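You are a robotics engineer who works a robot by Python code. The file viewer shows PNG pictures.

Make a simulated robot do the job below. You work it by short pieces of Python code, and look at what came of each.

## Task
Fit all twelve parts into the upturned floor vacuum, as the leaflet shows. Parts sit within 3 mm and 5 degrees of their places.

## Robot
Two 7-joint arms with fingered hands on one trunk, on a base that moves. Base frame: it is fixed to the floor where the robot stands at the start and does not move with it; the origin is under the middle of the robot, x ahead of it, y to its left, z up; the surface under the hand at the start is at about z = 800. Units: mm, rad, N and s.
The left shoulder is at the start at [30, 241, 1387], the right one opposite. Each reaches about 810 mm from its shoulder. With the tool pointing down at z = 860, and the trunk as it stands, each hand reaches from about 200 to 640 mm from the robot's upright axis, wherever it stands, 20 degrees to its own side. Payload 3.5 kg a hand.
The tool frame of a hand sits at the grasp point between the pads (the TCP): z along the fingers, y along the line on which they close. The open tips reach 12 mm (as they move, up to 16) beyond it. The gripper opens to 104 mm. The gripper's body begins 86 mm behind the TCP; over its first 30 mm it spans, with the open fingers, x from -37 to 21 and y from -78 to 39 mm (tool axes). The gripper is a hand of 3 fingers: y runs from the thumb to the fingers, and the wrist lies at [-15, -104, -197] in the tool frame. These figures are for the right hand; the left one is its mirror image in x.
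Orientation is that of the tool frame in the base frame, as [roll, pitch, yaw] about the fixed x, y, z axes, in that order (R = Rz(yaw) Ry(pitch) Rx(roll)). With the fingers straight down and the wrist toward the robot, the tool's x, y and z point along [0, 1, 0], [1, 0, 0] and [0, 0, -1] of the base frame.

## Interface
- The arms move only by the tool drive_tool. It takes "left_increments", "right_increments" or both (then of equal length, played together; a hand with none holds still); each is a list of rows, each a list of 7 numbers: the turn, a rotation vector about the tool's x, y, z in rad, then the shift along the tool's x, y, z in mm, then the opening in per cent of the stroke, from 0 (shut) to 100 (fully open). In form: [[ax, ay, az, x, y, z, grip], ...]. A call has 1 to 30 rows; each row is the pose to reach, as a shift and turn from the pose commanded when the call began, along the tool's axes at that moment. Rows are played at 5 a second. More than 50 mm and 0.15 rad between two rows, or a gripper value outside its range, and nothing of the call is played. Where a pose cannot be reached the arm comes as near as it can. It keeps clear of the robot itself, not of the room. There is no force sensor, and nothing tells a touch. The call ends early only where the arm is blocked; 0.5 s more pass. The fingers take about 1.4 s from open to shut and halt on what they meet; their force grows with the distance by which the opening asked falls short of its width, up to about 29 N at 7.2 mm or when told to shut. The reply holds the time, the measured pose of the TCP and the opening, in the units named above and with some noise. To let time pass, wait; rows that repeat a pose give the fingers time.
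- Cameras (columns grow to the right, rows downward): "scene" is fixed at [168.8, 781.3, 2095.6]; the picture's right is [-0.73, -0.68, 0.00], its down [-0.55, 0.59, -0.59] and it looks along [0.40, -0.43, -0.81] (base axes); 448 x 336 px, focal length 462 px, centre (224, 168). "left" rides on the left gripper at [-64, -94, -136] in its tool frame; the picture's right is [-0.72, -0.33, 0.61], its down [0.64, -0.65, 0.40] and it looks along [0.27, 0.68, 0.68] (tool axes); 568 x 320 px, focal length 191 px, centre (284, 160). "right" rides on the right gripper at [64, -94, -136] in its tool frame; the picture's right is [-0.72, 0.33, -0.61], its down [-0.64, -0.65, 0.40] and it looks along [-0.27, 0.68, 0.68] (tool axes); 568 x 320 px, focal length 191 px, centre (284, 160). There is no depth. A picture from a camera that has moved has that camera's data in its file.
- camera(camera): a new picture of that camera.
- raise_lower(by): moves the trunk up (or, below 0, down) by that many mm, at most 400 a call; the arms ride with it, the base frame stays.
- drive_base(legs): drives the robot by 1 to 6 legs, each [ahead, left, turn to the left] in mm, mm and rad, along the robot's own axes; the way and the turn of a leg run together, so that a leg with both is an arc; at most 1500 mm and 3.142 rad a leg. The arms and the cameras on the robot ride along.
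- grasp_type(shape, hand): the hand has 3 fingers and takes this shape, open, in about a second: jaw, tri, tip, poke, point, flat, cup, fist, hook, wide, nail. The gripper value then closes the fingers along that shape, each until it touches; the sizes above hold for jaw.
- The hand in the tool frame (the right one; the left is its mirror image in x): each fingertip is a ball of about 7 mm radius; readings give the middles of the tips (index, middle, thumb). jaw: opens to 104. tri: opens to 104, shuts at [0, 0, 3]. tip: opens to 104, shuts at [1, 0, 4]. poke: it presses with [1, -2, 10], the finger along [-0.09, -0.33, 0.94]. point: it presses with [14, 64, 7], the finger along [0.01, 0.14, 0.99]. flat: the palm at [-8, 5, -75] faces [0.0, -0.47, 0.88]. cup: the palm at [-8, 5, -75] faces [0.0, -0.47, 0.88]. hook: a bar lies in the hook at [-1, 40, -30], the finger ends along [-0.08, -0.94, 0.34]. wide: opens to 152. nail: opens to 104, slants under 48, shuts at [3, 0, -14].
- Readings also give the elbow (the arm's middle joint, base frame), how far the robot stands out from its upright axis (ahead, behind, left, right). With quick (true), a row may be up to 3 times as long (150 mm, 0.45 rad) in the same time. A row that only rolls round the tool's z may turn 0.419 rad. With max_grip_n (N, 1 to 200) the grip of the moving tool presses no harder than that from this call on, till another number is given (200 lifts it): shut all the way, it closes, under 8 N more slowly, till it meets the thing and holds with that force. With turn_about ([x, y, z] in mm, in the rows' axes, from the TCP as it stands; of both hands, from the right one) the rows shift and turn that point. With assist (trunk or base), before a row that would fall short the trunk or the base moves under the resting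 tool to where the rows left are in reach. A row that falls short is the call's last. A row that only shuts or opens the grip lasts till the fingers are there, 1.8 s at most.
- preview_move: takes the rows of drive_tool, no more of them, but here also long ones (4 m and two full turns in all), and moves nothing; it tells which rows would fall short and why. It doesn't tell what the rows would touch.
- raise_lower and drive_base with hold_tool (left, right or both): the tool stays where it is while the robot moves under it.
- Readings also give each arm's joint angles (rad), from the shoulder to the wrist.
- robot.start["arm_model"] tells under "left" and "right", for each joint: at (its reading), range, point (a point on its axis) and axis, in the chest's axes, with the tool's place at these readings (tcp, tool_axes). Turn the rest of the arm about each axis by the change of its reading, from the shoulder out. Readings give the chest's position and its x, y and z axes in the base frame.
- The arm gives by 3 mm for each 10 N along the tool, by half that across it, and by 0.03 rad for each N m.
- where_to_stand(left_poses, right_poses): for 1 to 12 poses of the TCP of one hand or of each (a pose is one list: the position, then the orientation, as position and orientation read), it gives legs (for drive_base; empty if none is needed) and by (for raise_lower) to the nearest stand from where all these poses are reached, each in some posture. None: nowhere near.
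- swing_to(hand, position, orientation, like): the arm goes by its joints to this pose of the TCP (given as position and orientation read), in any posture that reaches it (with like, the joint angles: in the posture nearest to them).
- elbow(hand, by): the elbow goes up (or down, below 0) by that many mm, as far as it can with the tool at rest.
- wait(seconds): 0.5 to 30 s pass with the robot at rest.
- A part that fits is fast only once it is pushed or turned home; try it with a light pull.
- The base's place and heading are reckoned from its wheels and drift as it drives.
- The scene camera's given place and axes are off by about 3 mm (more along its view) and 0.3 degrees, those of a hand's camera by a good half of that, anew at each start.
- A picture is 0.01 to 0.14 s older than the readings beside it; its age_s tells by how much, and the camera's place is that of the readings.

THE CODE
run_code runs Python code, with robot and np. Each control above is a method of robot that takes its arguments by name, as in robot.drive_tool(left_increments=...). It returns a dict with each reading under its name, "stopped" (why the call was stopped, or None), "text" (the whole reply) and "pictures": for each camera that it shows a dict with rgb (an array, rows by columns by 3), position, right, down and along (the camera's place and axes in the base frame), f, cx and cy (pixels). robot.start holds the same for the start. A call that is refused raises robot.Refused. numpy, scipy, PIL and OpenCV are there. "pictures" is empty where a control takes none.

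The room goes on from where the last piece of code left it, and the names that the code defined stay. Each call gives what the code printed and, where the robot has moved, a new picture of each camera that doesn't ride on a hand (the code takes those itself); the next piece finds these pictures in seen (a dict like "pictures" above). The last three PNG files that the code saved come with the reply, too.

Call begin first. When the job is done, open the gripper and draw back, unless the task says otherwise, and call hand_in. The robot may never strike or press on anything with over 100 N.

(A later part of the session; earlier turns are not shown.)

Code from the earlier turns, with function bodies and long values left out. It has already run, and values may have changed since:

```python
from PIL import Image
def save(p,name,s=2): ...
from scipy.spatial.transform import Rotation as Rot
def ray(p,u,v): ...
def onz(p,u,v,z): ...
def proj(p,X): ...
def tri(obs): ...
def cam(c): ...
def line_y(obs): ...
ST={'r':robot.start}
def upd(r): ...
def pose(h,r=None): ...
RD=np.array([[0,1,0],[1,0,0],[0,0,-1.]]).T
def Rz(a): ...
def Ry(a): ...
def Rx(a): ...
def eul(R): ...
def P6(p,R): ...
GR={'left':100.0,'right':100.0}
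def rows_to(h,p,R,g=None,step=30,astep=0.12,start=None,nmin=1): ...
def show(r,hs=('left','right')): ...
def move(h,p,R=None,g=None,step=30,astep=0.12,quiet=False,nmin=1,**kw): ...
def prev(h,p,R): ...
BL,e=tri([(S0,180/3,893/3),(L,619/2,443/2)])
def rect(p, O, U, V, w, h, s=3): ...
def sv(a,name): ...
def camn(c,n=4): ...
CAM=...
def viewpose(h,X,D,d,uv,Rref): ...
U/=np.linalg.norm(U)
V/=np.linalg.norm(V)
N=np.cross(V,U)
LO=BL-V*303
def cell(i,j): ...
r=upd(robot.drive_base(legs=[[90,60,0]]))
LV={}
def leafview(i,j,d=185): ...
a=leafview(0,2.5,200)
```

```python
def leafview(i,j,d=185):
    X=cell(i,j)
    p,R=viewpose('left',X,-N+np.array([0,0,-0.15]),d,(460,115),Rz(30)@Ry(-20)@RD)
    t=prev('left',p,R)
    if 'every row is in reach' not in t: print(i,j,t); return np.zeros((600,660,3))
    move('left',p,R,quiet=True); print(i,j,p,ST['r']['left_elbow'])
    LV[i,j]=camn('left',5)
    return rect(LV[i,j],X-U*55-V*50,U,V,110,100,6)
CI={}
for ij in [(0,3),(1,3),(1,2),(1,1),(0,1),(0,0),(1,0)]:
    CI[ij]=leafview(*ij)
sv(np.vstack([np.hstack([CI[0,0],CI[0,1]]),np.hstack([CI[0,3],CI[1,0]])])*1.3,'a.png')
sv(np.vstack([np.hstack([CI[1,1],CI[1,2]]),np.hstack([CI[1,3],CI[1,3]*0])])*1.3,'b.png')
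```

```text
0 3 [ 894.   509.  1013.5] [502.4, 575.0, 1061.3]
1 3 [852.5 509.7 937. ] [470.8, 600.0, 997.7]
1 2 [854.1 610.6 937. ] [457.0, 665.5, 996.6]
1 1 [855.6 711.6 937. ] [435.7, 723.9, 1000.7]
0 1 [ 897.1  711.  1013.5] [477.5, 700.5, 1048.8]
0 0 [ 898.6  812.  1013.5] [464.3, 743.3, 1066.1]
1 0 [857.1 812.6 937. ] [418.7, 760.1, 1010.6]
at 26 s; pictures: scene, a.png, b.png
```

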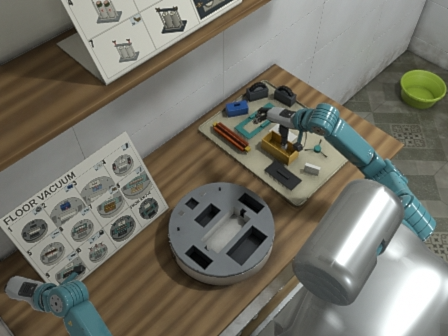

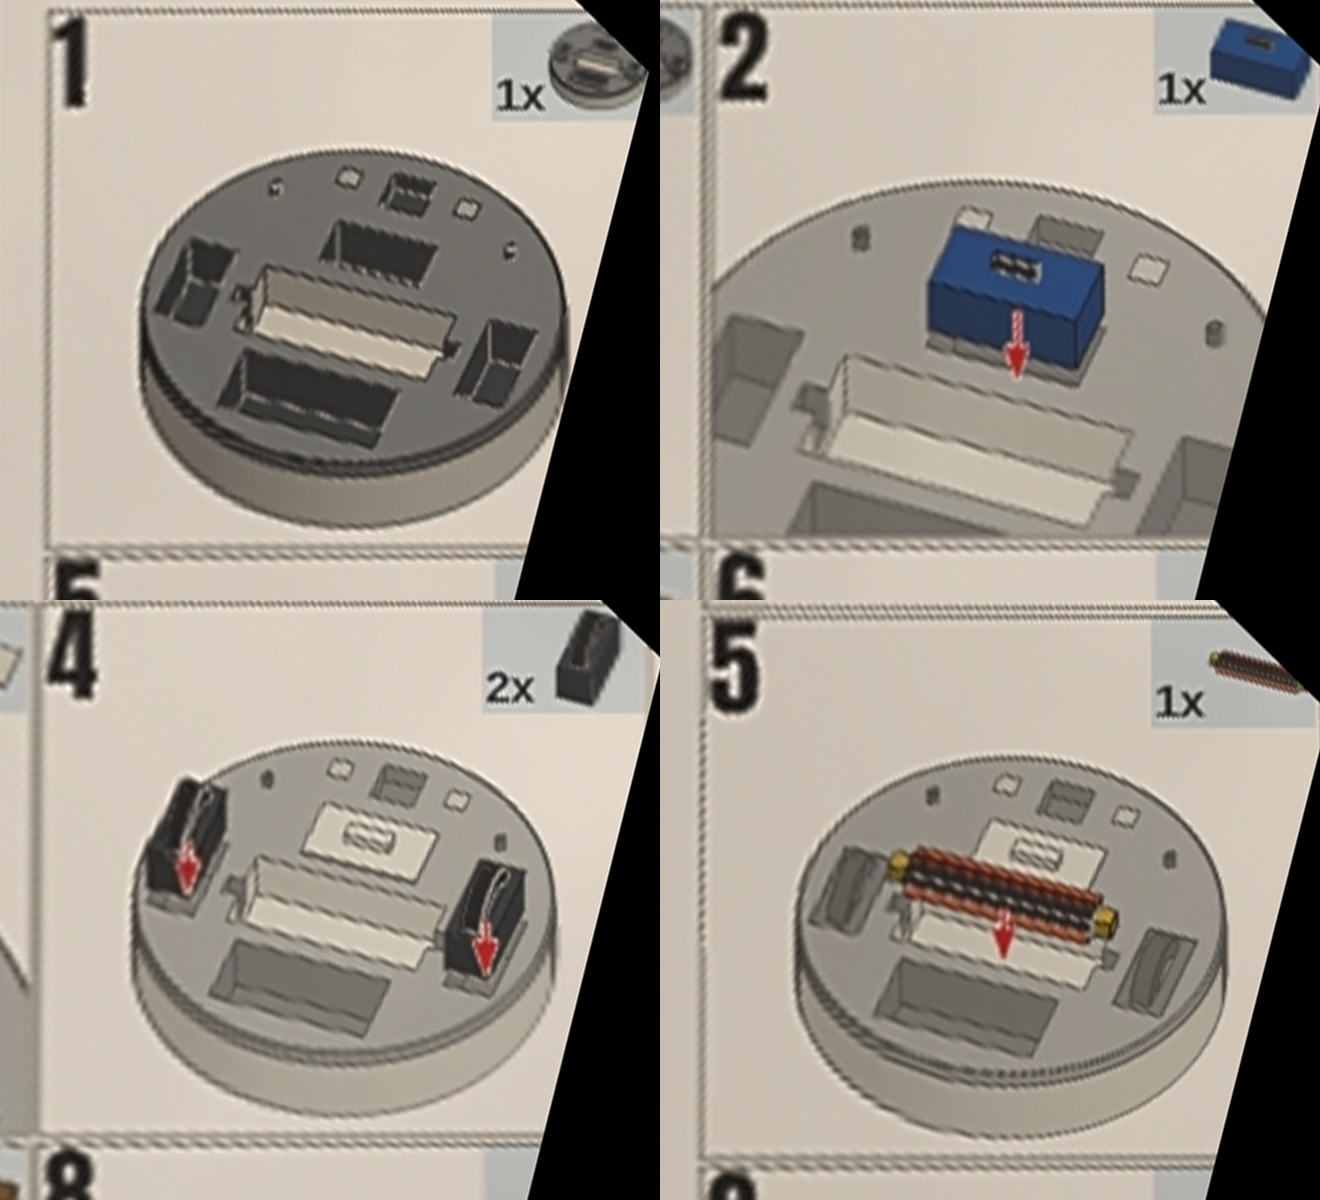

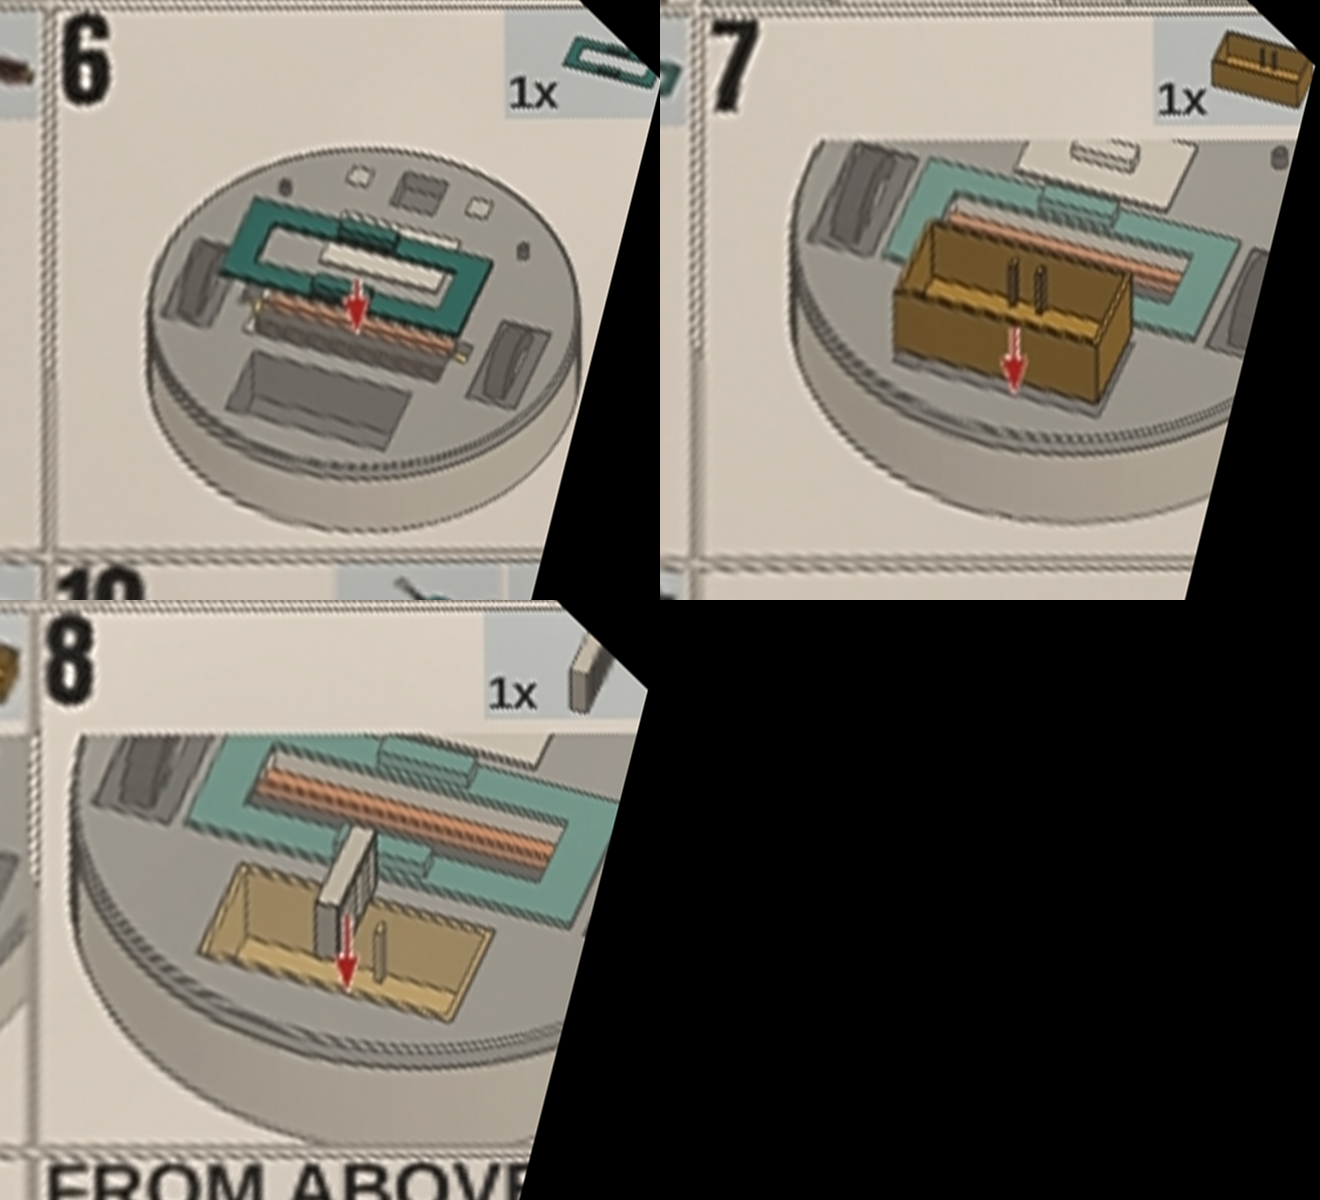

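```python
def leafview(i,j,d=185):
    X=cell(i,j)
    p,R=viewpose('left',X,-N+np.array([0,0,-0.25]),d,(445,115),Rz(30)@Ry(-20)@RD)
    t=prev('left',p,R)
    if 'every row is in reach' not in t: print(i,j,t); return np.zeros((600,660,3))
    move('left',p,R,quiet=True); print(i,j,p,ST['r']['left_elbow'])
    LV[i,j]=camn('left',5)
    return rect(LV[i,j],X-U*55-V*50,U,V,110,100,6)
for ij in [(2,0),(2,1),(2,2),(2,3)]:
    CI[ij]=leafview(*ij)
sv(np.vstack([np.hstack([CI[2,0],CI[2,1]]),np.hstack([CI[2,2],CI[2,3]])])*1.3,'a.png')
```

```text
2 0 [819.  808.2 860. ] [387.9, 769.0, 989.0]
2 1 [817.5 707.2 860. ] [401.7, 724.3, 968.4]
2 2 [816.  606.2 860. ] [417.3, 669.3, 959.0]
2 3 [814.4 505.3 860. ] [436.1, 604.7, 963.6]
at 30 s; pictures: scene, a.png
```

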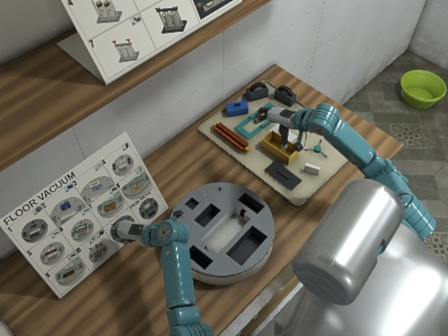

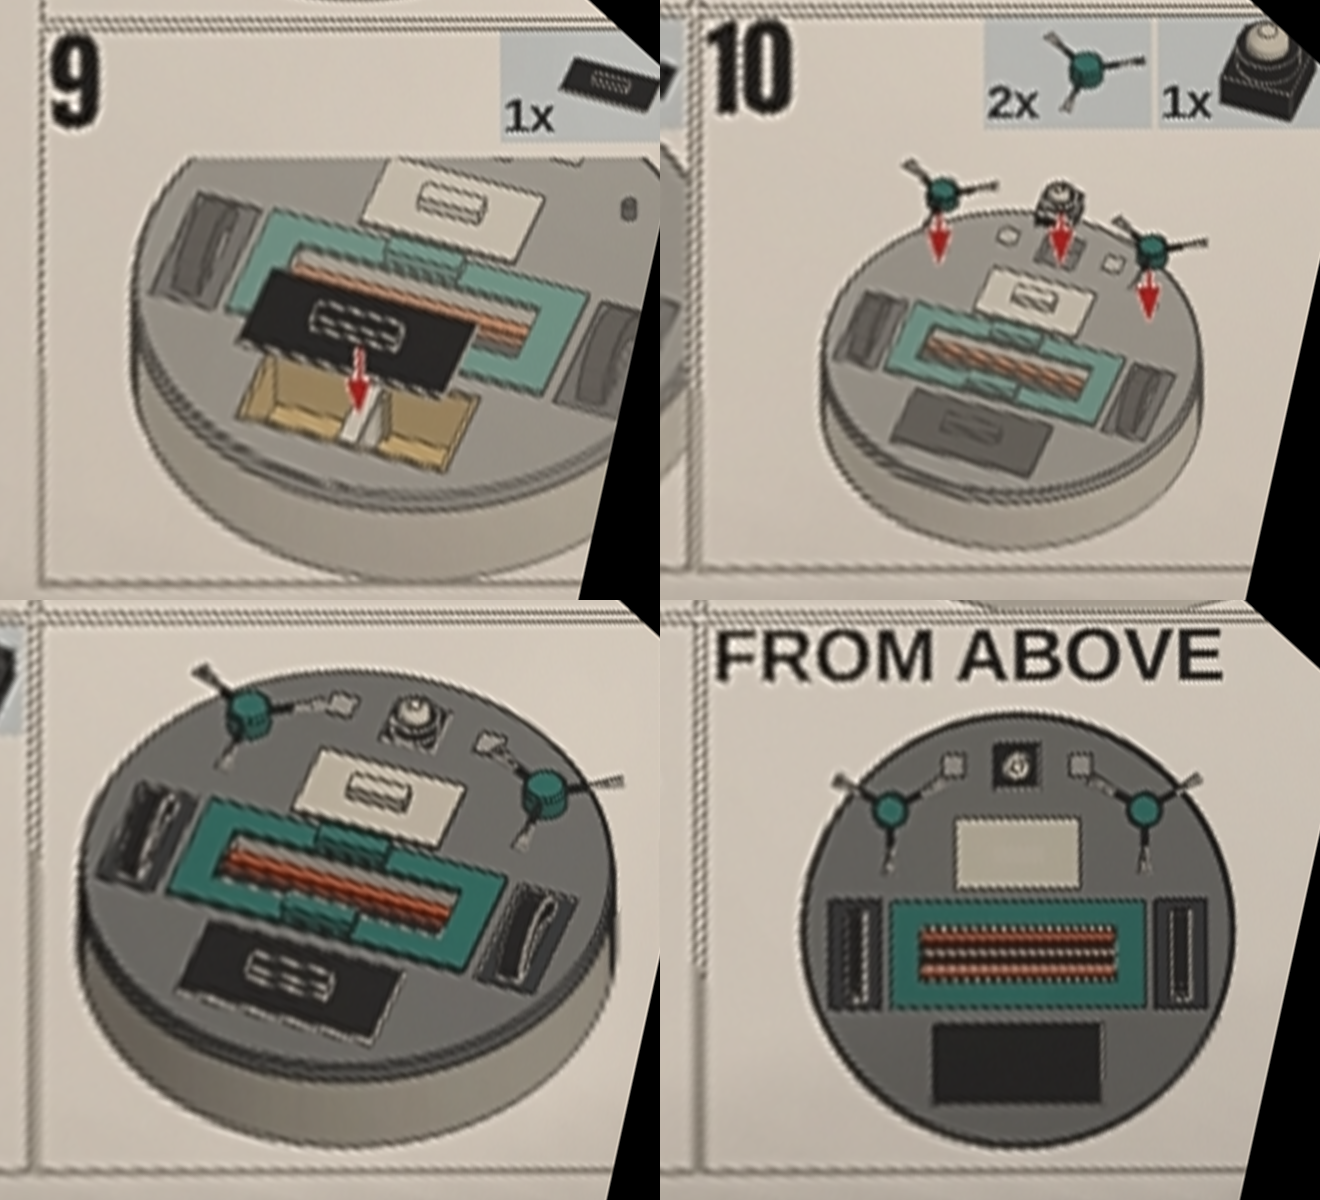

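```python
def top(p,x0,x1,y0,y1,z,s=3):
    # picture from above: up = +x, right = -y
    return rect(p,(x1,y1,z),(0,-1,0),(-1,0,0),y1-y0,x1-x0,s)
from PIL import ImageDraw
def grid(a,x0,x1,y0,y1,s,stp=50,gain=1.0,lines=False):
    im=Image.fromarray(np.clip(a*gain,0,255).astype(np.uint8)); d=ImageDraw.Draw(im)
    for x in np.arange(np.ceil(x0/stp)*stp,x1,stp):
        v=(x1-x)*s; d.text((2,v),str(int(x)),fill=(255,255,0))
        for y in np.arange(np.ceil(y0/stp)*stp,y1,stp):
            u=(y1-y)*s; d.line([u-3,v,u+3,v],fill=(255,0,255)); d.line([u,v-3,u,v+3],fill=(255,0,255))
    for y in np.arange(np.ceil(y0/stp)*stp,y1,stp):
        d.text(((y1-y)*s,2),str(int(y)),fill=(255,255,0))
    return im
move('left',(760,520,1000),Rz(25)@Ry(-20)@RD)
p,R=viewpose('left',(627,300,880),(0.25,-0.3,-1),290,(420,150),Rz(10)@RD); print(p,np.degrees(eul(R)),prev('left',p,R))
p2,R2=viewpose('right',(780,-130,810),(0.45,0.1,-1),340,(150,140),Rz(-20)@RD); print(p2,np.degrees(eul(R2)),prev('right',p2,R2))
```

```text
left at [758.1 518.1 998.7] err [-1.9 -1.9 -1.3] ang [0.  0.2 0.1] open 0.1 q [0.92, 0.16, -0.62, 1.82, -0.27, -1.8, 0.85]
[618.9 438.9 993.4] [-168.5    4.6   95.7] every row is in reach
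left fingertips at the last pose, as now bent (base frame): [[622.0, 432.0, 990.0], [618.0, 446.0, 990.0], [619.0, 439.0, 993.0]]
[ 697.  -252.8  977.9] [-175.7    1.6   70.5] every row is in reach
right fingertips at the last pose, as now bent (base frame): [[752.0, -267.0, 970.0], [747.0, -284.0, 970.0], [641.0, -233.0, 981.0]]
at 32 s; pictures: scene
```

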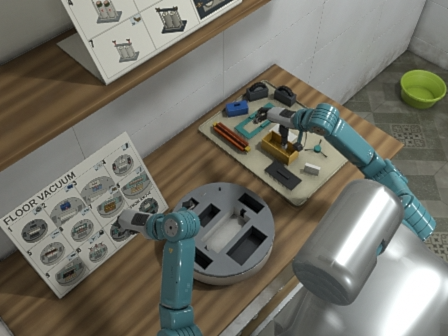

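```python
move('left',p,R); move('right',p2,R2,g=0); show(ST['r'])
La=camn('left');Ra=camn('right')
save(La,'left.png');save(Ra,'right.png')
grid(top(Ra,500,1020,-360,60,805,2.5),500,1020,-360,60,2.5,gain=1.4).save('a.png')
```

```text
left at [621.  435.6 995.1] err [ 2.1 -3.3  1.7] ang [ 0.4 -0.2 -0.1] open 0.1 q [1.66, 0.56, -1.4, 2.02, 1.14, -1.63, 1.53]
right at [ 695.  -256.   979.4] err [-2.  -3.2  1.5] ang [ 0.1 -0.   0.1] open 39.6 q [0.96, 0.96, -0.09, 1.14, 0.75, -1.46, -0.01]
left [620.6 436.4 995.1] [-168.6    4.5   95.8] open 0.1 elb [498.8, 731.3, 1166.6] q [1.66, 0.56, -1.4, 2.02, 1.14, -1.63, 1.53]
right [ 695.  -256.   979.4] [-175.6    1.5   70.6] open 39.6 elb [368.9, -130.1, 1076.7] q [0.96, 0.96, -0.09, 1.14, 0.75, -1.46, -0.01]
t 37.3 stopped None base [152.4, 355.9, -0.003] chest [205.4, 355.1, 1180.4] pitch 8.6 out [604.0, 240.0, 440.0, 648.0] trav [-275.0, 479.0]
at 38 s; pictures: scene, left.png, right.png, a.png
```

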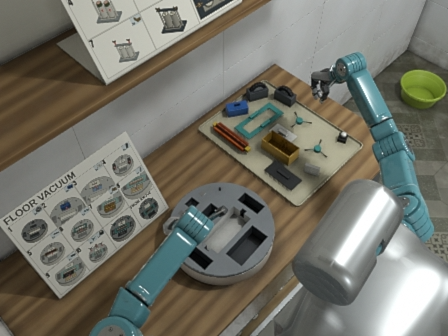

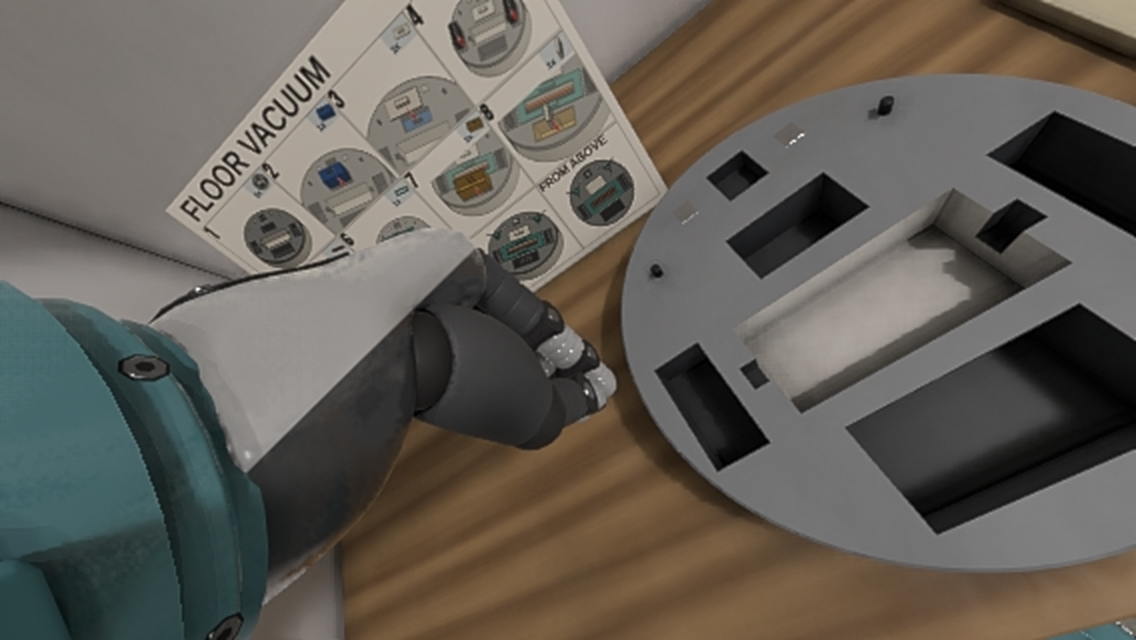

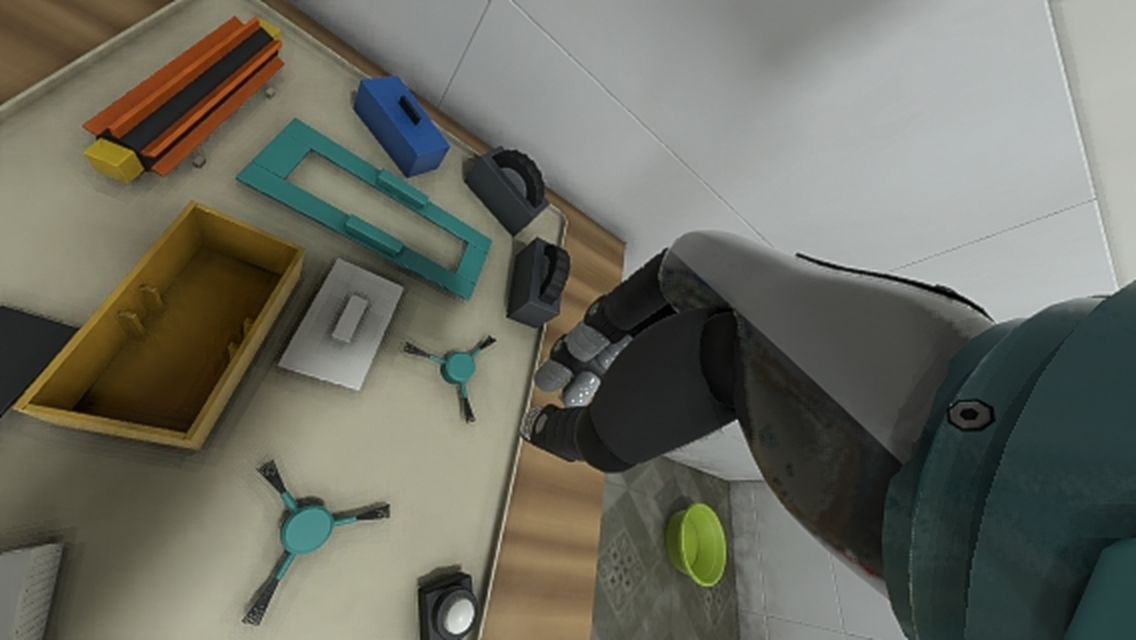

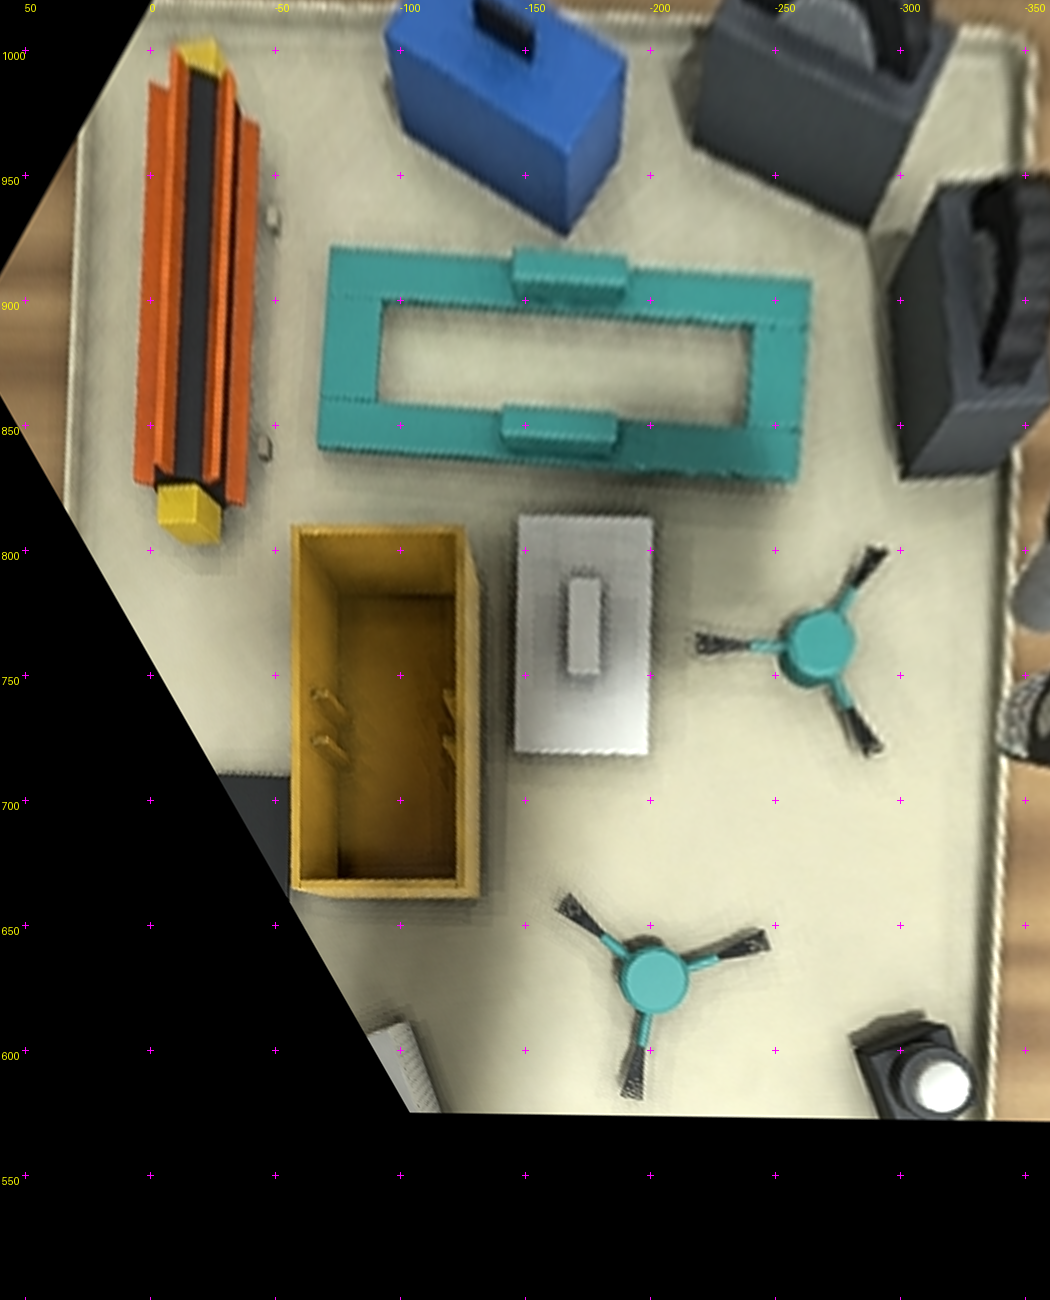

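```python
r=upd(robot.wait(seconds=0.5)); show(r)
picks=dict(bat=((965,-125,845),-31),whA=((965,-245,860),-26),whB=((868,-315,860),88),roll=((890,-20,835),88),frame=((875,-165,820),-4),cover=((765,-173,820),90),bin=((730,-100,845),90),lid=((640,-10,820),90),filt=((580,-105,840),110),br1=((760,-265,820),0),br2=((630,-200,820),0),cas=((590,-310,830),20))
places=dict(bat=((700,300,890),0),whL=((610,430,900),90),whR=((610,170,900),90),bin=((520,300,890),0),cas=((760,300,890),0))
for k,(p,a) in list(picks.items())+list(places.items()):
    w=robot.where_to_stand(right_poses=[P6(p,Rz(a)@RD)]); w2=robot.where_to_stand(left_poses=[P6(p,Rz(a if a<60 else a-180)@RD)])
    print(k,'R',w.get('legs'),w.get('by'),'  L',w2.get('legs'),w2.get('by'))
print(robot.where_to_stand(right_poses=[P6(p,Rz(a)@RD) for p,a in picks.values()])['text'])
print(robot.where_to_stand(right_poses=[P6(p,Rz(a)@RD) for p,a in places.values()])['text'])
```

```text
left [620.6 436.4 995.1] [-168.6    4.5   95.8] open 0.1 elb [498.8, 731.3, 1166.6] q [1.66, 0.56, -1.4, 2.02, 1.14, -1.63, 1.53]
right [ 695.  -255.9  979.6] [-175.7    1.6   70.8] open 0.0 elb [368.0, -134.0, 1078.8] q [0.95, 0.96, -0.09, 1.15, 0.75, -1.46, -0.01]
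t 38.8 stopped None base [152.4, 355.9, -0.003] chest [205.4, 355.0, 1180.4] pitch 8.6 out [594.0, 240.0, 440.0, 645.0] trav [-275.0, 479.0]
bat R [[0.0, -225.0, 0.0], [0.0, 0.0, 0.524]] -200.0   L [[0.0, -300.0, 0.0], [0.0, 0.0, -1.047]] -200.0
whA R [[0.0, -375.0, 0.0], [0.0, 0.0, 0.524]] -200.0   L [[0.0, -450.0, 0.0], [0.0, 0.0, -1.047]] -200.0
whB R [[0.0, -600.0, 0.0], [0.0, 0.0, 0.524]] -200.0   L [[0.0, -450.0, 0.0], [0.0, 0.0, -1.047]] -200.0
roll R [[0.0, -300.0, 0.0], [0.0, 0.0, 0.524]] -200.0   L [[0.0, -225.0, 0.0], [0.0, 0.0, -1.047]] -200.0
frame R [[0.0, -150.0, 0.0], [0.0, 0.0, 0.262]] -200.0   L [[0.0, -375.0, 0.0], [0.0, 0.0, -0.524]] -200.0
cover R [[0.0, -225.0, 0.0], [0.0, 0.0, 0.262]] -200.0   L [[0.0, -300.0, 0.0], [0.0, 0.0, -0.524]] -200.0
bin R [[0.0, -225.0, 0.0]] -200.0   L [[0.0, -300.0, 0.0], [0.0, 0.0, -0.262]] -200.0
lid R [] -100.0   L [[0.0, -150.0, 0.0], [0.0, 0.0, -0.262]] -100.0
filt R [] -200.0   L [[0.0, -225.0, 0.0]] -200.0
br1 R [[0.0, -150.0, 0.0]] -100.0   L [[0.0, -450.0, 0.0], [0.0, 0.0, -0.262]] -200.0
br2 R [] -100.0   L [[0.0, -375.0, 0.0]] -200.0
cas R [[0.0, -75.0, 0.0]] -100.0   L [[0.0, -525.0, 0.0]] -100.0
bat R [] 0.0   L [] -100.0
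whL R [] 0.0   L [] 0.0
whR R [] 0.0   L [[0.0, 0.0, -0.262]] 0.0
bin R [] 0.0   L [] 0.0
cas R [] -100.0   L [] -200.0
legs: [[300.0, -1050.0, 0.0], [0.0, 0.0, 1.571]]
by: -100.0
legs: []
by: 0.0
at 39 s; pictures: scene
```

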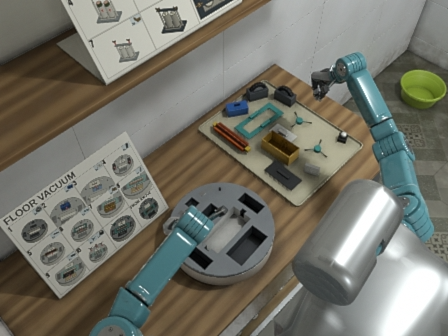

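```python
def goto(h,p,R=None,tol=0.8,**kw):
    if R is None: R=pose(h)[1]
    q=kw.pop('quiet',True)
    r=move(h,p,R,quiet=True,**kw)
    for i in range(2):
        pp,RR=pose(h)
        if np.linalg.norm(pp-p)<tol and Rot.from_matrix(RR@R.T).magnitude()<0.005: break
        if r['stopped'] or np.linalg.norm(pp-p)>12: break
        r=move(h,p,R,quiet=True)
    pp,RR=pose(h)
    if not q: print(h,'at',pp,'err',pp-p,'ang',np.round(np.degrees(Rot.from_matrix(RR@R.T).as_rotvec()),1),'open',r[h+'_opening'],'elb',r[h+'_elbow'],'q',np.round(r[h+'_joint angles'],2).tolist())
    return r
def snap(h,n=4):
    r=upd(robot.wait(seconds=0.5))
    p=camn(h,n); p['hand']=h; p['tp'],p['tR']=pose(h); p['base']=r['robot x, y, heading']; return p
def ok(h,p,R):
    t=prev(h,p,R)
    if 'every row is in reach' in t: return True
    print(t); return False
VL=[]
VC=np.array([627,300,880.])
for D,d,uv,Rr in [((0.25,-0.3,-1),300,(430,160),Rz(10)@RD),((0.6,-0.1,-1),280,(420,130),Rz(25)@RD),((0.1,-0.6,-1),290,(420,140),Rz(-25)@RD),((-0.1,-0.2,-1),270,(440,170),Rz(-50)@RD),((0.5,0.2,-1),260,(430,120),Rz(50)@RD)]:
    p,R=viewpose('left',VC,D,d,uv,Rr); print(p,np.degrees(eul(R)))
    if p[2]>930 and ok('left',p,R):
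        move('left',p,R); VL.append(snap('left'))
print(len(VL))
ims=[np.array(grid(top(v,440,820,110,490,880,1.7),440,820,110,490,1.7,gain=1.3)) for v in VL[:4]]
sv(np.vstack([np.hstack(ims[:2]),np.hstack(ims[2:4])]),'a.png')
print(VL[0]['position'],VL[0]['tp']+VL[0]['tR']@CAM['left']['pos'])
```

```text
[ 623.4  442.9 1006. ] [-171.4    4.9   96.5]
left at [ 623.3  442.9 1003.8] err [-0.1  0.  -2.2] ang [0.3 0.3 0.2] open 0.1 q [1.67, 0.58, -1.39, 2.06, 1.11, -1.65, 1.56]
[541.7 418.7 981.2] [-179.2    0.7  114.4]
left at [544.3 421.7 983. ] err [2.6 3.  1.8] ang [-0.3 -0.4 -0.5] open 0.1 q [1.83, 0.33, -1.66, 2.28, 1.15, -1.91, 2.32]
[692.1 441.5 975.1] [-174.7    9.4   59.4]
left at [691.5 441.  974.9] err [-0.6 -0.5 -0.2] ang [ 0.2  0.3 -0. ] open 0.1 q [1.76, 0.65, -1.64, 1.71, 1.43, -0.97, 0.63]
[746.3 343.2 992.8] [-168.2   -1.5   37.6]
left at [746.9 341.2 992.9] err [ 0.6 -2.   0.1] ang [-0.1  0.1 -0.2] open 0.1 q [1.79, 0.12, -1.6, 1.04, 1.62, -1.15, 0.01]
[505.8 371.9 976.5] [-177.7   -5.8  142. ]
left at [503.1 371.8 976.4] err [-2.7 -0.1 -0.1] ang [ 0.1 -0.2 -0.2] open 0.1 q [1.98, -0.04, -1.78, 1.94, 1.65, -1.89, 2.8]
5
[ 557.4  383.4 1157.5] [ 558.2  383.  1157. ]
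at 50 s; pictures: scene, a.png
```

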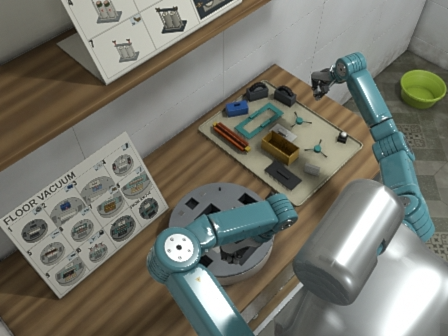

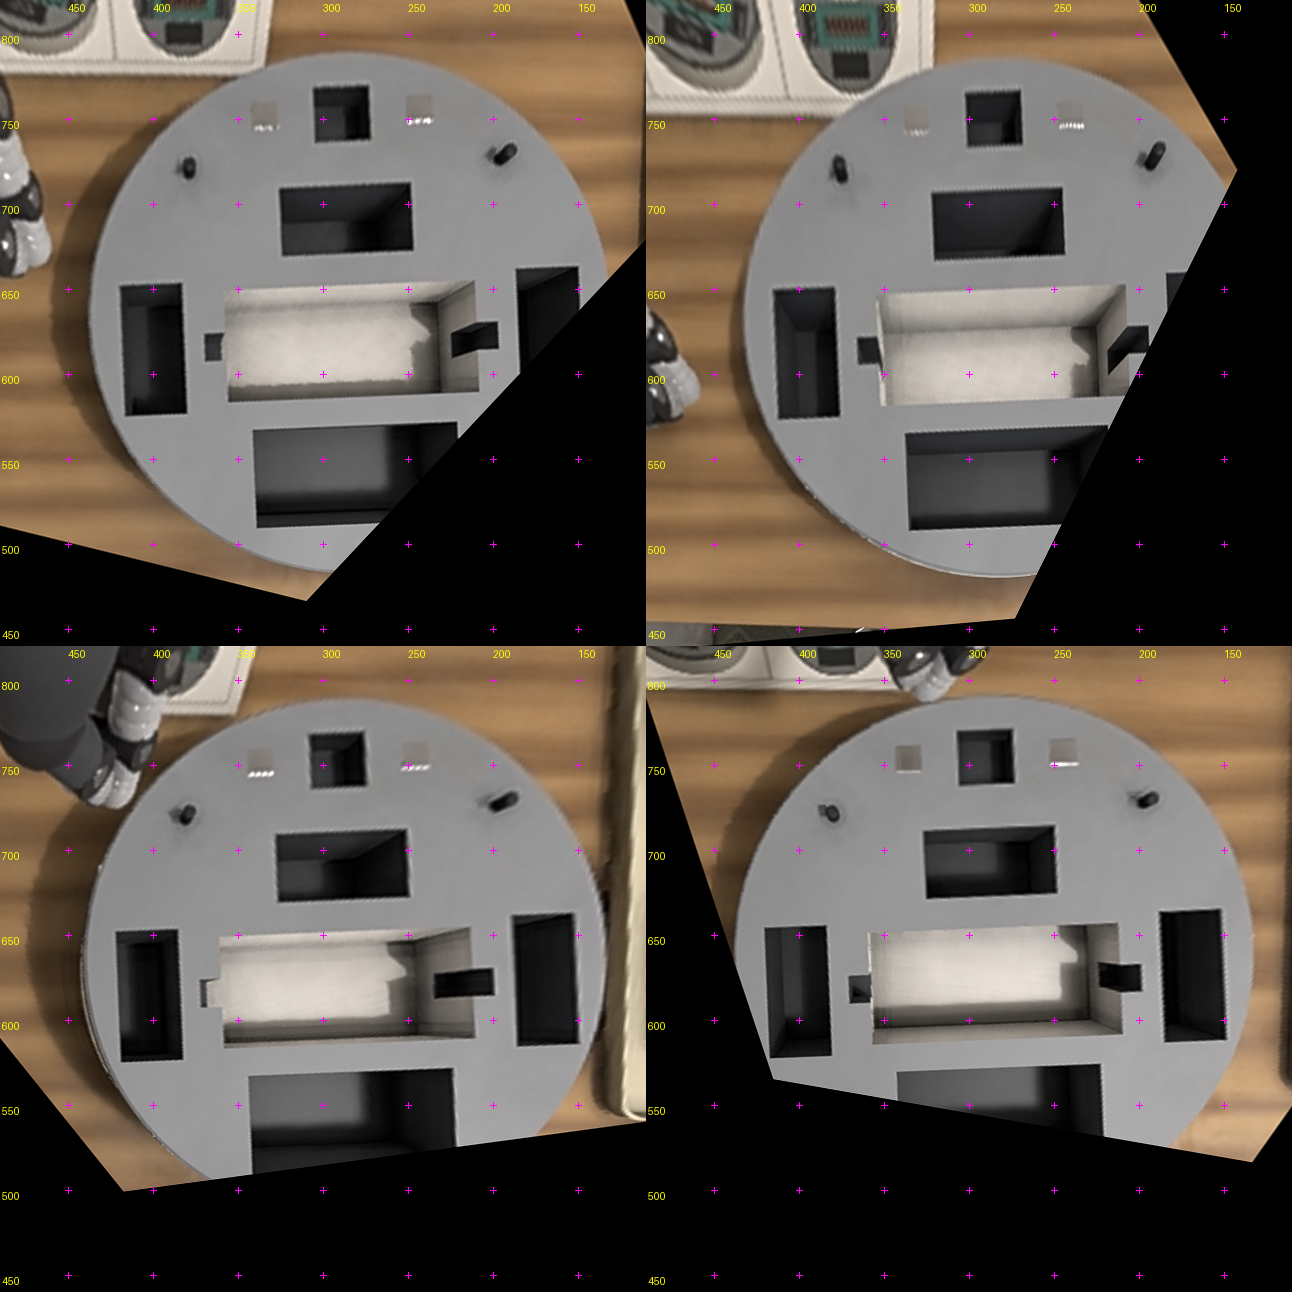

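```python
# park left hand out of the way, left of the vacuum
move('left',(560,520,1020),Rz(20)@Ry(-10)@RD); move('left',(560,640,1020),Rz(10)@Ry(-15)@RD)
VR=[]
VC=np.array([635,285,880.])
for D,d,uv,Rr in [((0.25,0.5,-1),300,(138,160),Rz(0)@RD),((0.5,0.1,-1),290,(148,130),Rz(-15)@RD),((0.0,0.6,-1),290,(148,150),Rz(35)@RD),((-0.1,0.2,-1),290,(128,170),Rz(70)@RD),((0.1,0.0,-1),300,(138,170),Rz(40)@RD)]:
    p,R=viewpose('right',VC,D,d,uv,Rr); print(p,np.degrees(eul(R)))
    if p[2]>930 and ok('right',p,R):
        move('right',p,R); VR.append(snap('right')); print(ST['r']['right_elbow'])
ims=[np.array(grid(top(v,440,820,110,490,880,1.7),440,820,110,490,1.7,gain=1.3)) for v in VR[:4]]
sv(np.vstack([np.hstack(ims[:2]),np.hstack(ims[2:4])]),'a.png')
```

```text
left at [ 553.5  511.9 1015.7] err [-6.5 -8.1 -4.3] ang [-0.5  1.5  2.5] open 0.1 q [2.3, 0.52, -2.03, 2.51, 1.16, -1.64, 2.35]
left at [ 555.1  512.6 1015.7] err [  -4.9 -127.4   -4.3] ang [-1.8  6.2 12.7] open 0.1 q [2.3, 0.53, -2.03, 2.51, 1.16, -1.63, 2.34]
[653.6 129.  987.8] [-174.9  -12.    95.3]
right at [657.3 135.  985.7] err [ 3.7  6.  -2.1] ang [ 0.2  0.1 -0.3] open 0.0 q [0.83, 0.61, -0.31, 2.03, 0.86, -1.78, 0.62]
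[401.8, -53.1, 1003.6]
[ 568.9  163.  1003.4] [-177.3    4.4   73.7]
right at [ 569.9  157.1 1005.7] err [ 1.  -5.9  2.3] ang [-0.4 -0.   0.1] open 0.0 q [1.49, 0.79, -1.2, 2.4, 0.99, -2.01, 1.62]
[450.6, -83.3, 1135.9]
[723.5 163.1 977.5] [-176.3  -10.7  130.3]
right at [726.2 162.5 977.6] err [ 2.7 -0.6  0.1] ang [ 0.1  0.1 -0. ] open 0.0 q [1.42, 0.76, -1.12, 1.46, 1.54, -1.21, -0.04]
[452.6, -78.1, 1122.9]
[ 756.9  273.6 1019.4] [-171.6    3.9  161. ]
right at [ 754.3  275.4 1019.9] err [-2.6  1.8  0.5] ang [-0.1 -0.1 -0.1] open 0.0 q [1.61, 0.34, -1.18, 1.15, 1.5, -1.38, -0.49]
[515.0, 37.0, 1159.1]
[ 714.9  243.7 1045.6] [-165.9   15.   129.8]
right at [ 716.9  241.7 1046.7] err [ 2.  -2.   1.1] ang [ 0.2 -0.2 -0.1] open 0.0 q [1.74, 0.45, -1.33, 1.57, 1.19, -1.54, 0.34]
[510.4, 9.5, 1192.2]
at 65 s; pictures: scene, a.png
```

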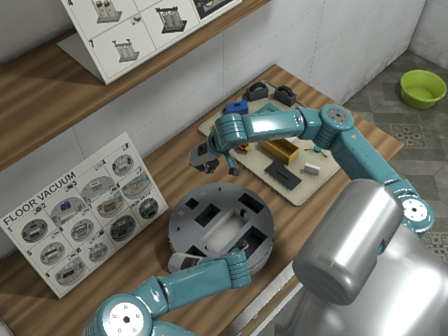

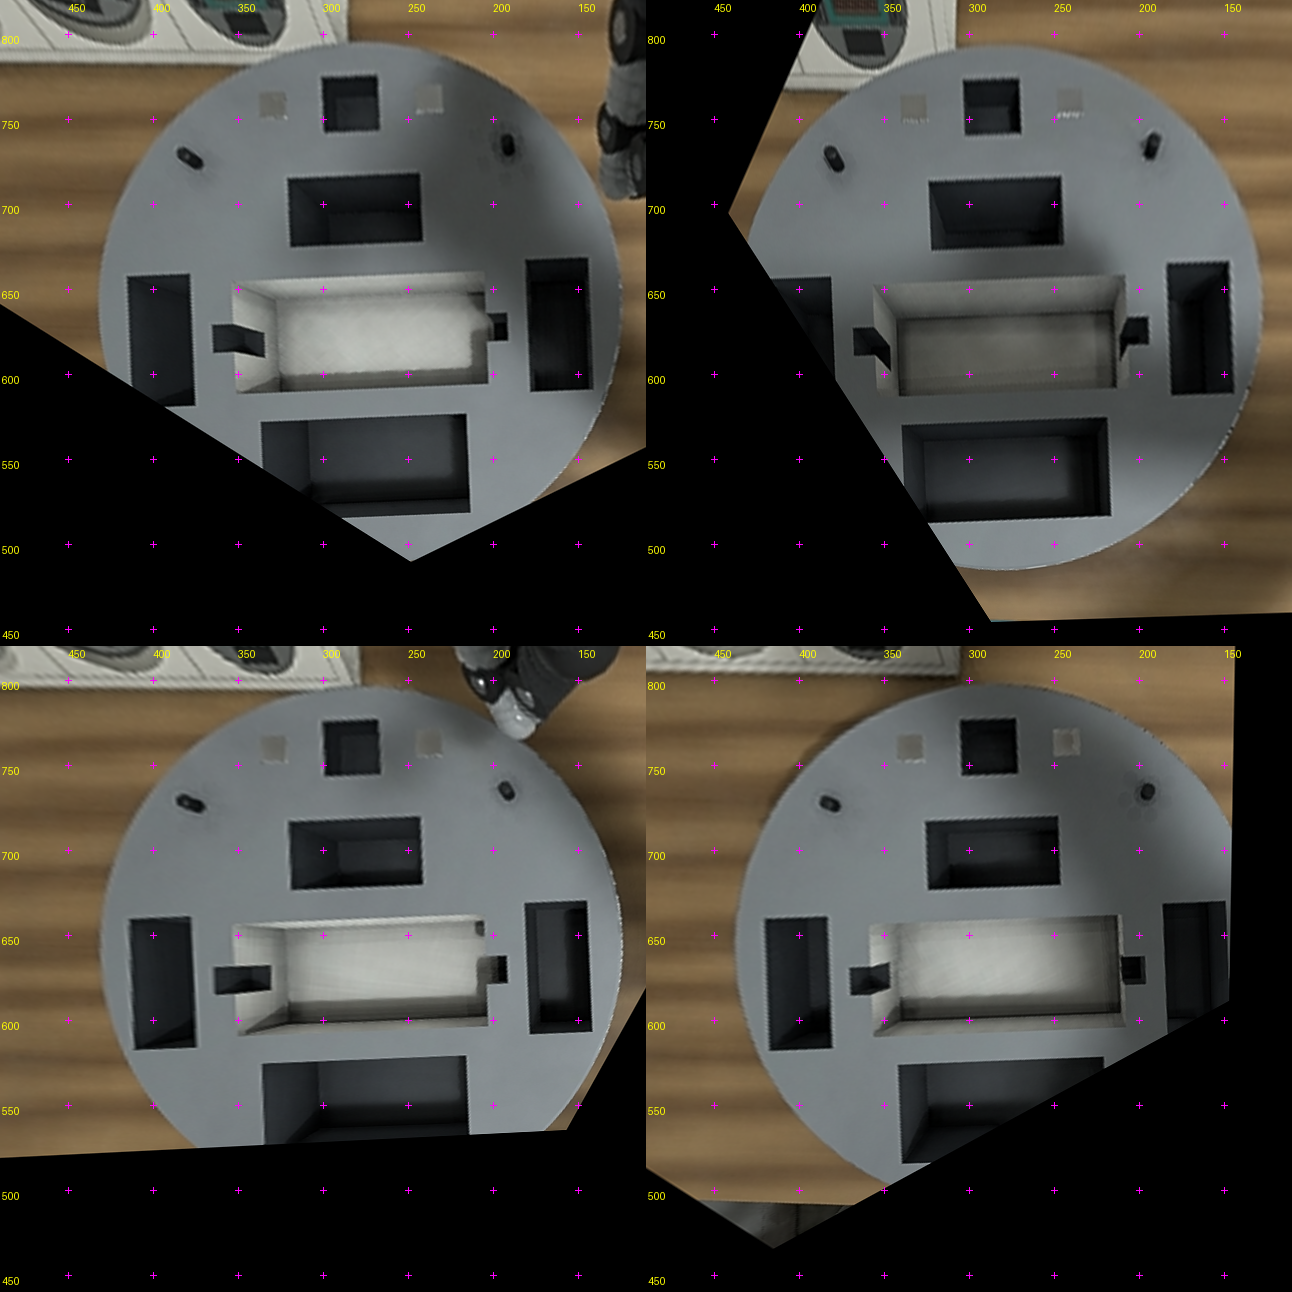

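```python
KNOWN=set(robot.start.keys())
def move(h,p,R=None,g=None,step=30,astep=0.12,quiet=False,nmin=1,**kw):
    if R is None: R=pose(h)[1]
    p=np.asarray(p,float)
    if g is not None: GR[h]=float(g)
    for it in range(4):
        rows=rows_to(h,p,R,step=step,astep=astep,nmin=nmin)
        more=len(rows)>30
        r=upd(robot.drive_tool(**{h+'_increments':rows[:30]},**kw))
        ex=[l for l in r['text'].split('\n') if l.split(':')[0] not in KNOWN]
        r['ex']=ex
        if ex or r['stopped']: print('!!',ex,r['stopped'])
        if not more or ex or r['stopped']: break
    pp,RR=pose(h)
    if not quiet: print(h,'at',pp,'err',pp-p,'ang',np.round(np.degrees(Rot.from_matrix(RR@R.T).as_rotvec()),1),'open',r[h+'_opening'],'q',np.round(r[h+'_joint angles'],2).tolist())
    return r
from scipy.optimize import least_squares
from scipy.ndimage import map_coordinates, gaussian_filter
CAL={'left':np.zeros(6),'right':np.zeros(6),'scene':np.zeros(6)}
def camM(p,cal=None):
    C=np.array([p['right'],p['down'],p['along']],float).T
    u,s_,vt=np.linalg.svd(C); C=u@vt
    cal=CAL[p.get('hand','scene')] if cal is None else cal
    return np.array(p['position'],float)+C@cal[:3], C@Rot.from_rotvec(cal[3:6]/1000).as_matrix()
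def proj(p,X,cal=None):
    o,C=camM(p,cal); d=(np.asarray(X,float)-o)@C
    return np.stack([p['cx']+p['f']*d[...,0]/d[...,2],p['cy']+p['f']*d[...,1]/d[...,2]],-1)
def ray(p,u,v):
    o,C=camM(p); d=C@np.array([(u-p['cx'])/p['f'],(v-p['cy'])/p['f'],1]); return o,d/np.linalg.norm(d)
def gray(p):
    if 'g' not in p: p['g']=np.asarray(p['rgb'],np.float32).mean(2)
    return p['g']
def find_edges(p,X,T,sign,k=3,thr=4,img=None,cal=None):
    # X: n x 3 points, T: n x 3 tangents ; normal = image left of tangent ; sign: +1 brighter toward normal, 0 any
    g=gray(p) if img is None else img
    uv=proj(p,X,cal); t=proj(p,X+T*0.5,cal)-uv; t/=np.linalg.norm(t,axis=1)[:,None]+1e-9
    n=np.stack([t[:,1],-t[:,0]],1)
    ss=np.arange(-k-1,k+1.01,0.25)
    def samp(ch):
        pr=0
        for o in (-1,0,1):
            q=uv[:,None,:]+n[:,None,:]*ss[None,:,None]+t[:,None,:]*o-0.5
            pr=pr+map_coordinates(ch,[q[...,1],q[...,0]],order=1,mode='nearest')/3
        return pr
    if g.ndim==2:
        pr=samp(g); gr=(pr[:,6:]-pr[:,:-6])/1.5
        sg=np.broadcast_to(np.asarray(sign,float),(len(X),))[:,None]
        gr=np.where(sg==0,np.abs(gr),gr*sg)
    else:
        gr=np.sqrt(sum(((lambda pr:(pr[:,6:]-pr[:,:-6])/1.5)(samp(g[...,c])))**2 for c in range(3))/3)
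    s2=ss[3:-3]
    i=gr.argmax(1); m=gr[np.arange(len(X)),i]
    w=np.clip(gr-0.6*m[:,None],0,None)*(np.abs(s2[None]-s2[i][:,None])<=1.5)
    off=(w*s2).sum(1)/(w.sum(1)+1e-9)
    H,W=g.shape[:2]
    good=(m>thr)&(i>0)&(i<len(s2)-1)&(uv[:,0]>4)&(uv[:,0]<W-4)&(uv[:,1]>4)&(uv[:,1]<H-4)
    o,C=camM(p,cal); good&=((X-o)@C[:,2])>20
    return uv+n*off[:,None],n,good
def rectpts(a0,a1,b0,b1,z=0,d=3,m=3,ns=None):
    cs=np.array([[a0,b0,z],[a1,b0,z],[a1,b1,z],[a0,b1,z]],float);X=[];T=[]
    for i in range(4):
        A,B=cs[i],cs[(i+1)%4];L_=np.linalg.norm(B-A);t=(B-A)/L_
        n=ns[i%2] if ns else max(2,int((L_-2*m)/d))
        for s_ in np.linspace(m,L_-m,n): X.append(A+t*s_);T.append(t)
    return np.array(X),np.array(T)
PK=dict(bat=[36,76,-38.5,38.5],cas=[103,135,-16,16],whL=[-52,25,97.5,134.5],whR=[-52,25,-134.5,-97.5],bin=[-120,-62,-60,60],well=[-46,19,-74,74])
NS=dict(bat=(10,20),cas=(8,8),whL=(20,10),whR=(20,10),bin=(14,28),well=(14,30))
def vacX(vp,X): return np.asarray(X,float)@Rz(vp[3]).T+vp[:3]
def vacmodel(PK,keys):
    o=[rectpts(*PK[k],ns=NS[k]) for k in keys]
    sg=np.concatenate([np.full(len(x[0]),0 if k=='well' else -1) for x,k in zip(o,keys)])
    return np.vstack([x[0] for x in o]),np.vstack([x[1] for x in o]),sg
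keys=['bat','cas','whL','whR','bin']
VP=np.array([637,284,886,2.2])
views=VL+VR
def regvac(vs,vp,keys,ks=(7,4,2.5),free=(0,1,2,3),verbose=True):
    X,T,sg=vacmodel(PK,keys); vp=np.array(vp,float); free=list(free)
    for k in ks:
        E=[find_edges(v,vacX(vp,X),T@Rz(vp[3]).T,sg,k=k) for v in vs]
        def f(x):
            q=vp.copy();q[free]=x; W=vacX(q,X)
            return np.concatenate([((proj(v,W[g])-e[g])*n[g]).sum(1) for v,(e,n,g) in zip(vs,E)])
        s=least_squares(f,vp[free],loss='soft_l1' if k>3 else 'cauchy',f_scale=0.4); vp[free]=s.x
    if verbose: print('vac',np.round(vp,2).tolist(),'n',len(s.fun),'mad',np.median(np.abs(s.fun)).round(2))
    return vp
for v in views: regvac([v],VP,keys,free=(0,1,3))
VP=regvac(views,VP,keys)
```

```text
vac [631.8, 285.52, 886.0, 2.61] n 236 mad 0.68
vac [627.83, 280.7, 886.0, 2.73] n 211 mad 0.49
vac [632.56, 289.67, 886.0, 2.61] n 264 mad 0.73
vac [636.0, 287.99, 886.0, 2.01] n 232 mad 0.45
vac [630.94, 277.14, 886.0, 2.81] n 206 mad 0.5
vac [637.48, 276.9, 886.0, 2.21] n 266 mad 0.62
vac [634.09, 281.97, 886.0, 2.06] n 248 mad 0.44
vac [640.55, 276.13, 886.0, 1.99] n 262 mad 0.83
vac [640.15, 282.34, 886.0, 2.28] n 227 mad 0.32
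vac [637.72, 283.32, 886.0, 2.22] n 257 mad 0.37
vac [637.27, 281.96, 876.25, 2.23] n 1670 mad 1.09
at 65 s; pictures: none, as the robot has not moved
```

```python
VP=np.array([637,283,873,2.2])
for v in views: regvac([v],VP,keys,free=(0,1,3))
def joint(views,VP,keys,ks=(4,2.5,2)):
    global PK
    for k in ks:
        X,T,sg=vacmodel(PK,keys)
        E=[find_edges(v,vacX(VP,X),T@Rz(VP[3]).T,sg,k=k) for v in views]
        pk0=np.concatenate([PK[k_] for k_ in keys])
        def un(x):
            pk=dict(PK); 
            for i,k_ in enumerate(keys): pk[k_]=list(x[16+4*i:20+4*i])
            return x[:4],{'left':x[4:10],'right':x[10:16]},pk,x[16+4*len(keys):].reshape(-1,6)
        def f(x):
            vp,cal,pk,dv=un(x); W=vacX(vp,vacmodel(pk,keys)[0])
            res=[((proj(v,W[g],cal[v['hand']]+d)-e[g])*n[g]).sum(1) for v,(e,n,g),d in zip(views,E,dv)]
            pri=[x[4:16]/np.tile([2,2,2,3,3,3],2)*0.6,(dv/np.array([.2,.2,.2,.6,.6,.6])*0.6).ravel(),
                 [ (pk[k_][2]+pk[k_][3])*3 for k_ in ('bat','cas','bin')],[(pk['whL'][2]+pk['whR'][3])*3,(pk['whL'][0]-pk['whR'][0])*3,(pk['whL'][1]-pk['whR'][1])*3],[(pk['bat'][0]+pk['bat'][1]-112)*3]]
            return np.concatenate(res+pri)
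        x0=np.r_[VP,CAL['left'],CAL['right'],pk0,np.zeros(6*len(views))]
        s=least_squares(f,x0,loss='soft_l1',f_scale=0.5)
        VP,cal,PK,dv=un(s.x); CAL.update({k_:v.copy() for k_,v in cal.items()})
        print(k,np.round(VP,2).tolist(),'mad',np.median(np.abs(s.fun)).round(3),cal)
    print({k_:np.round(v,1).tolist() for k_,v in PK.items()}); print(np.round(dv,1))
    return VP
VP=joint(views,VP,keys)
```

```text
vac [638.13, 283.22, 873.0, 2.11] n 183 mad 0.71
vac [631.63, 281.8, 873.0, 1.35] n 157 mad 0.51
vac [637.52, 283.78, 873.0, 1.97] n 170 mad 0.63
vac [638.11, 286.44, 873.0, 1.02] n 148 mad 0.49
vac [633.6, 282.66, 873.0, 1.27] n 164 mad 0.46
vac [636.78, 280.35, 873.0, 2.76] n 138 mad 0.91
vac [636.44, 280.65, 873.0, 2.62] n 151 mad 1.3
vac [637.55, 281.14, 873.0, 2.64] n 157 mad 1.29
vac [643.33, 288.77, 873.0, 0.62] n 164 mad 0.54
vac [636.0, 281.37, 873.0, 2.67] n 136 mad 1.01
4 [640.75, 283.52, 871.56, 2.01] mad 0.157 {'left': array([ -1.2,  -7.2,  -1.8, -17.9,  -9. ,  17.4]), 'right': array([-6.2,  4. ,  2.4,  4.9,  3.3,  8.9])}
2.5 [641.5, 283.22, 871.84, 2.34] mad 0.062 {'left': array([-2.4, -1. ,  1.4, -2.5, -1.7,  1.8]), 'right': array([-2.5,  1.5, -0.1,  1.2, -0.2, -0.5])}
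2 [641.45, 283.2, 871.89, 2.37] mad 0.061 {'left': array([-2.4, -0.7,  1.8, -1.9, -1.1,  1. ]), 'right': array([-2.5,  1.6,  0.2,  1.6, -0.5, -0.9])}
{'bat': [35.3, 76.7, -39.9, 39.9], 'cas': [103.3, 136.5, -16.8, 16.9], 'whL': [-57.7, 21.7, 101.0, 138.8], 'whR': [-57.7, 21.7, -138.8, -101.0], 'bin': [-128.7, -69.1, -62.0, 61.9], 'well': [-46, 19, -74, 74]}
[[ 0.4 -0.4 -0.2  0.8  0.5 -0.2]
 [-0.8 -0.1  0.   0.  -0.5 -0.2]
 [-0.2  0.2  0.2 -0.4 -0.9  0.1]
 [-0.   0.  -0.6 -0.1  0.2  0.1]
 [ 0.3  0.1  0.2 -0.1  0.2  0.3]
 [-0.2  0.1  0.1 -0.6  0.   0.4]
 [ 0.6  0.3  0.1 -0.4  0.4 -0.6]
 [ 0.  -0.4 -0.9  0.5 -0.2  0.4]
 [-0.   0.1 -0.7 -0.  -0.7 -0.9]
 [-0.  -0.5  0.6  1.   0.2  0.2]]
at 65 s; pictures: none, as the robot has not moved
```

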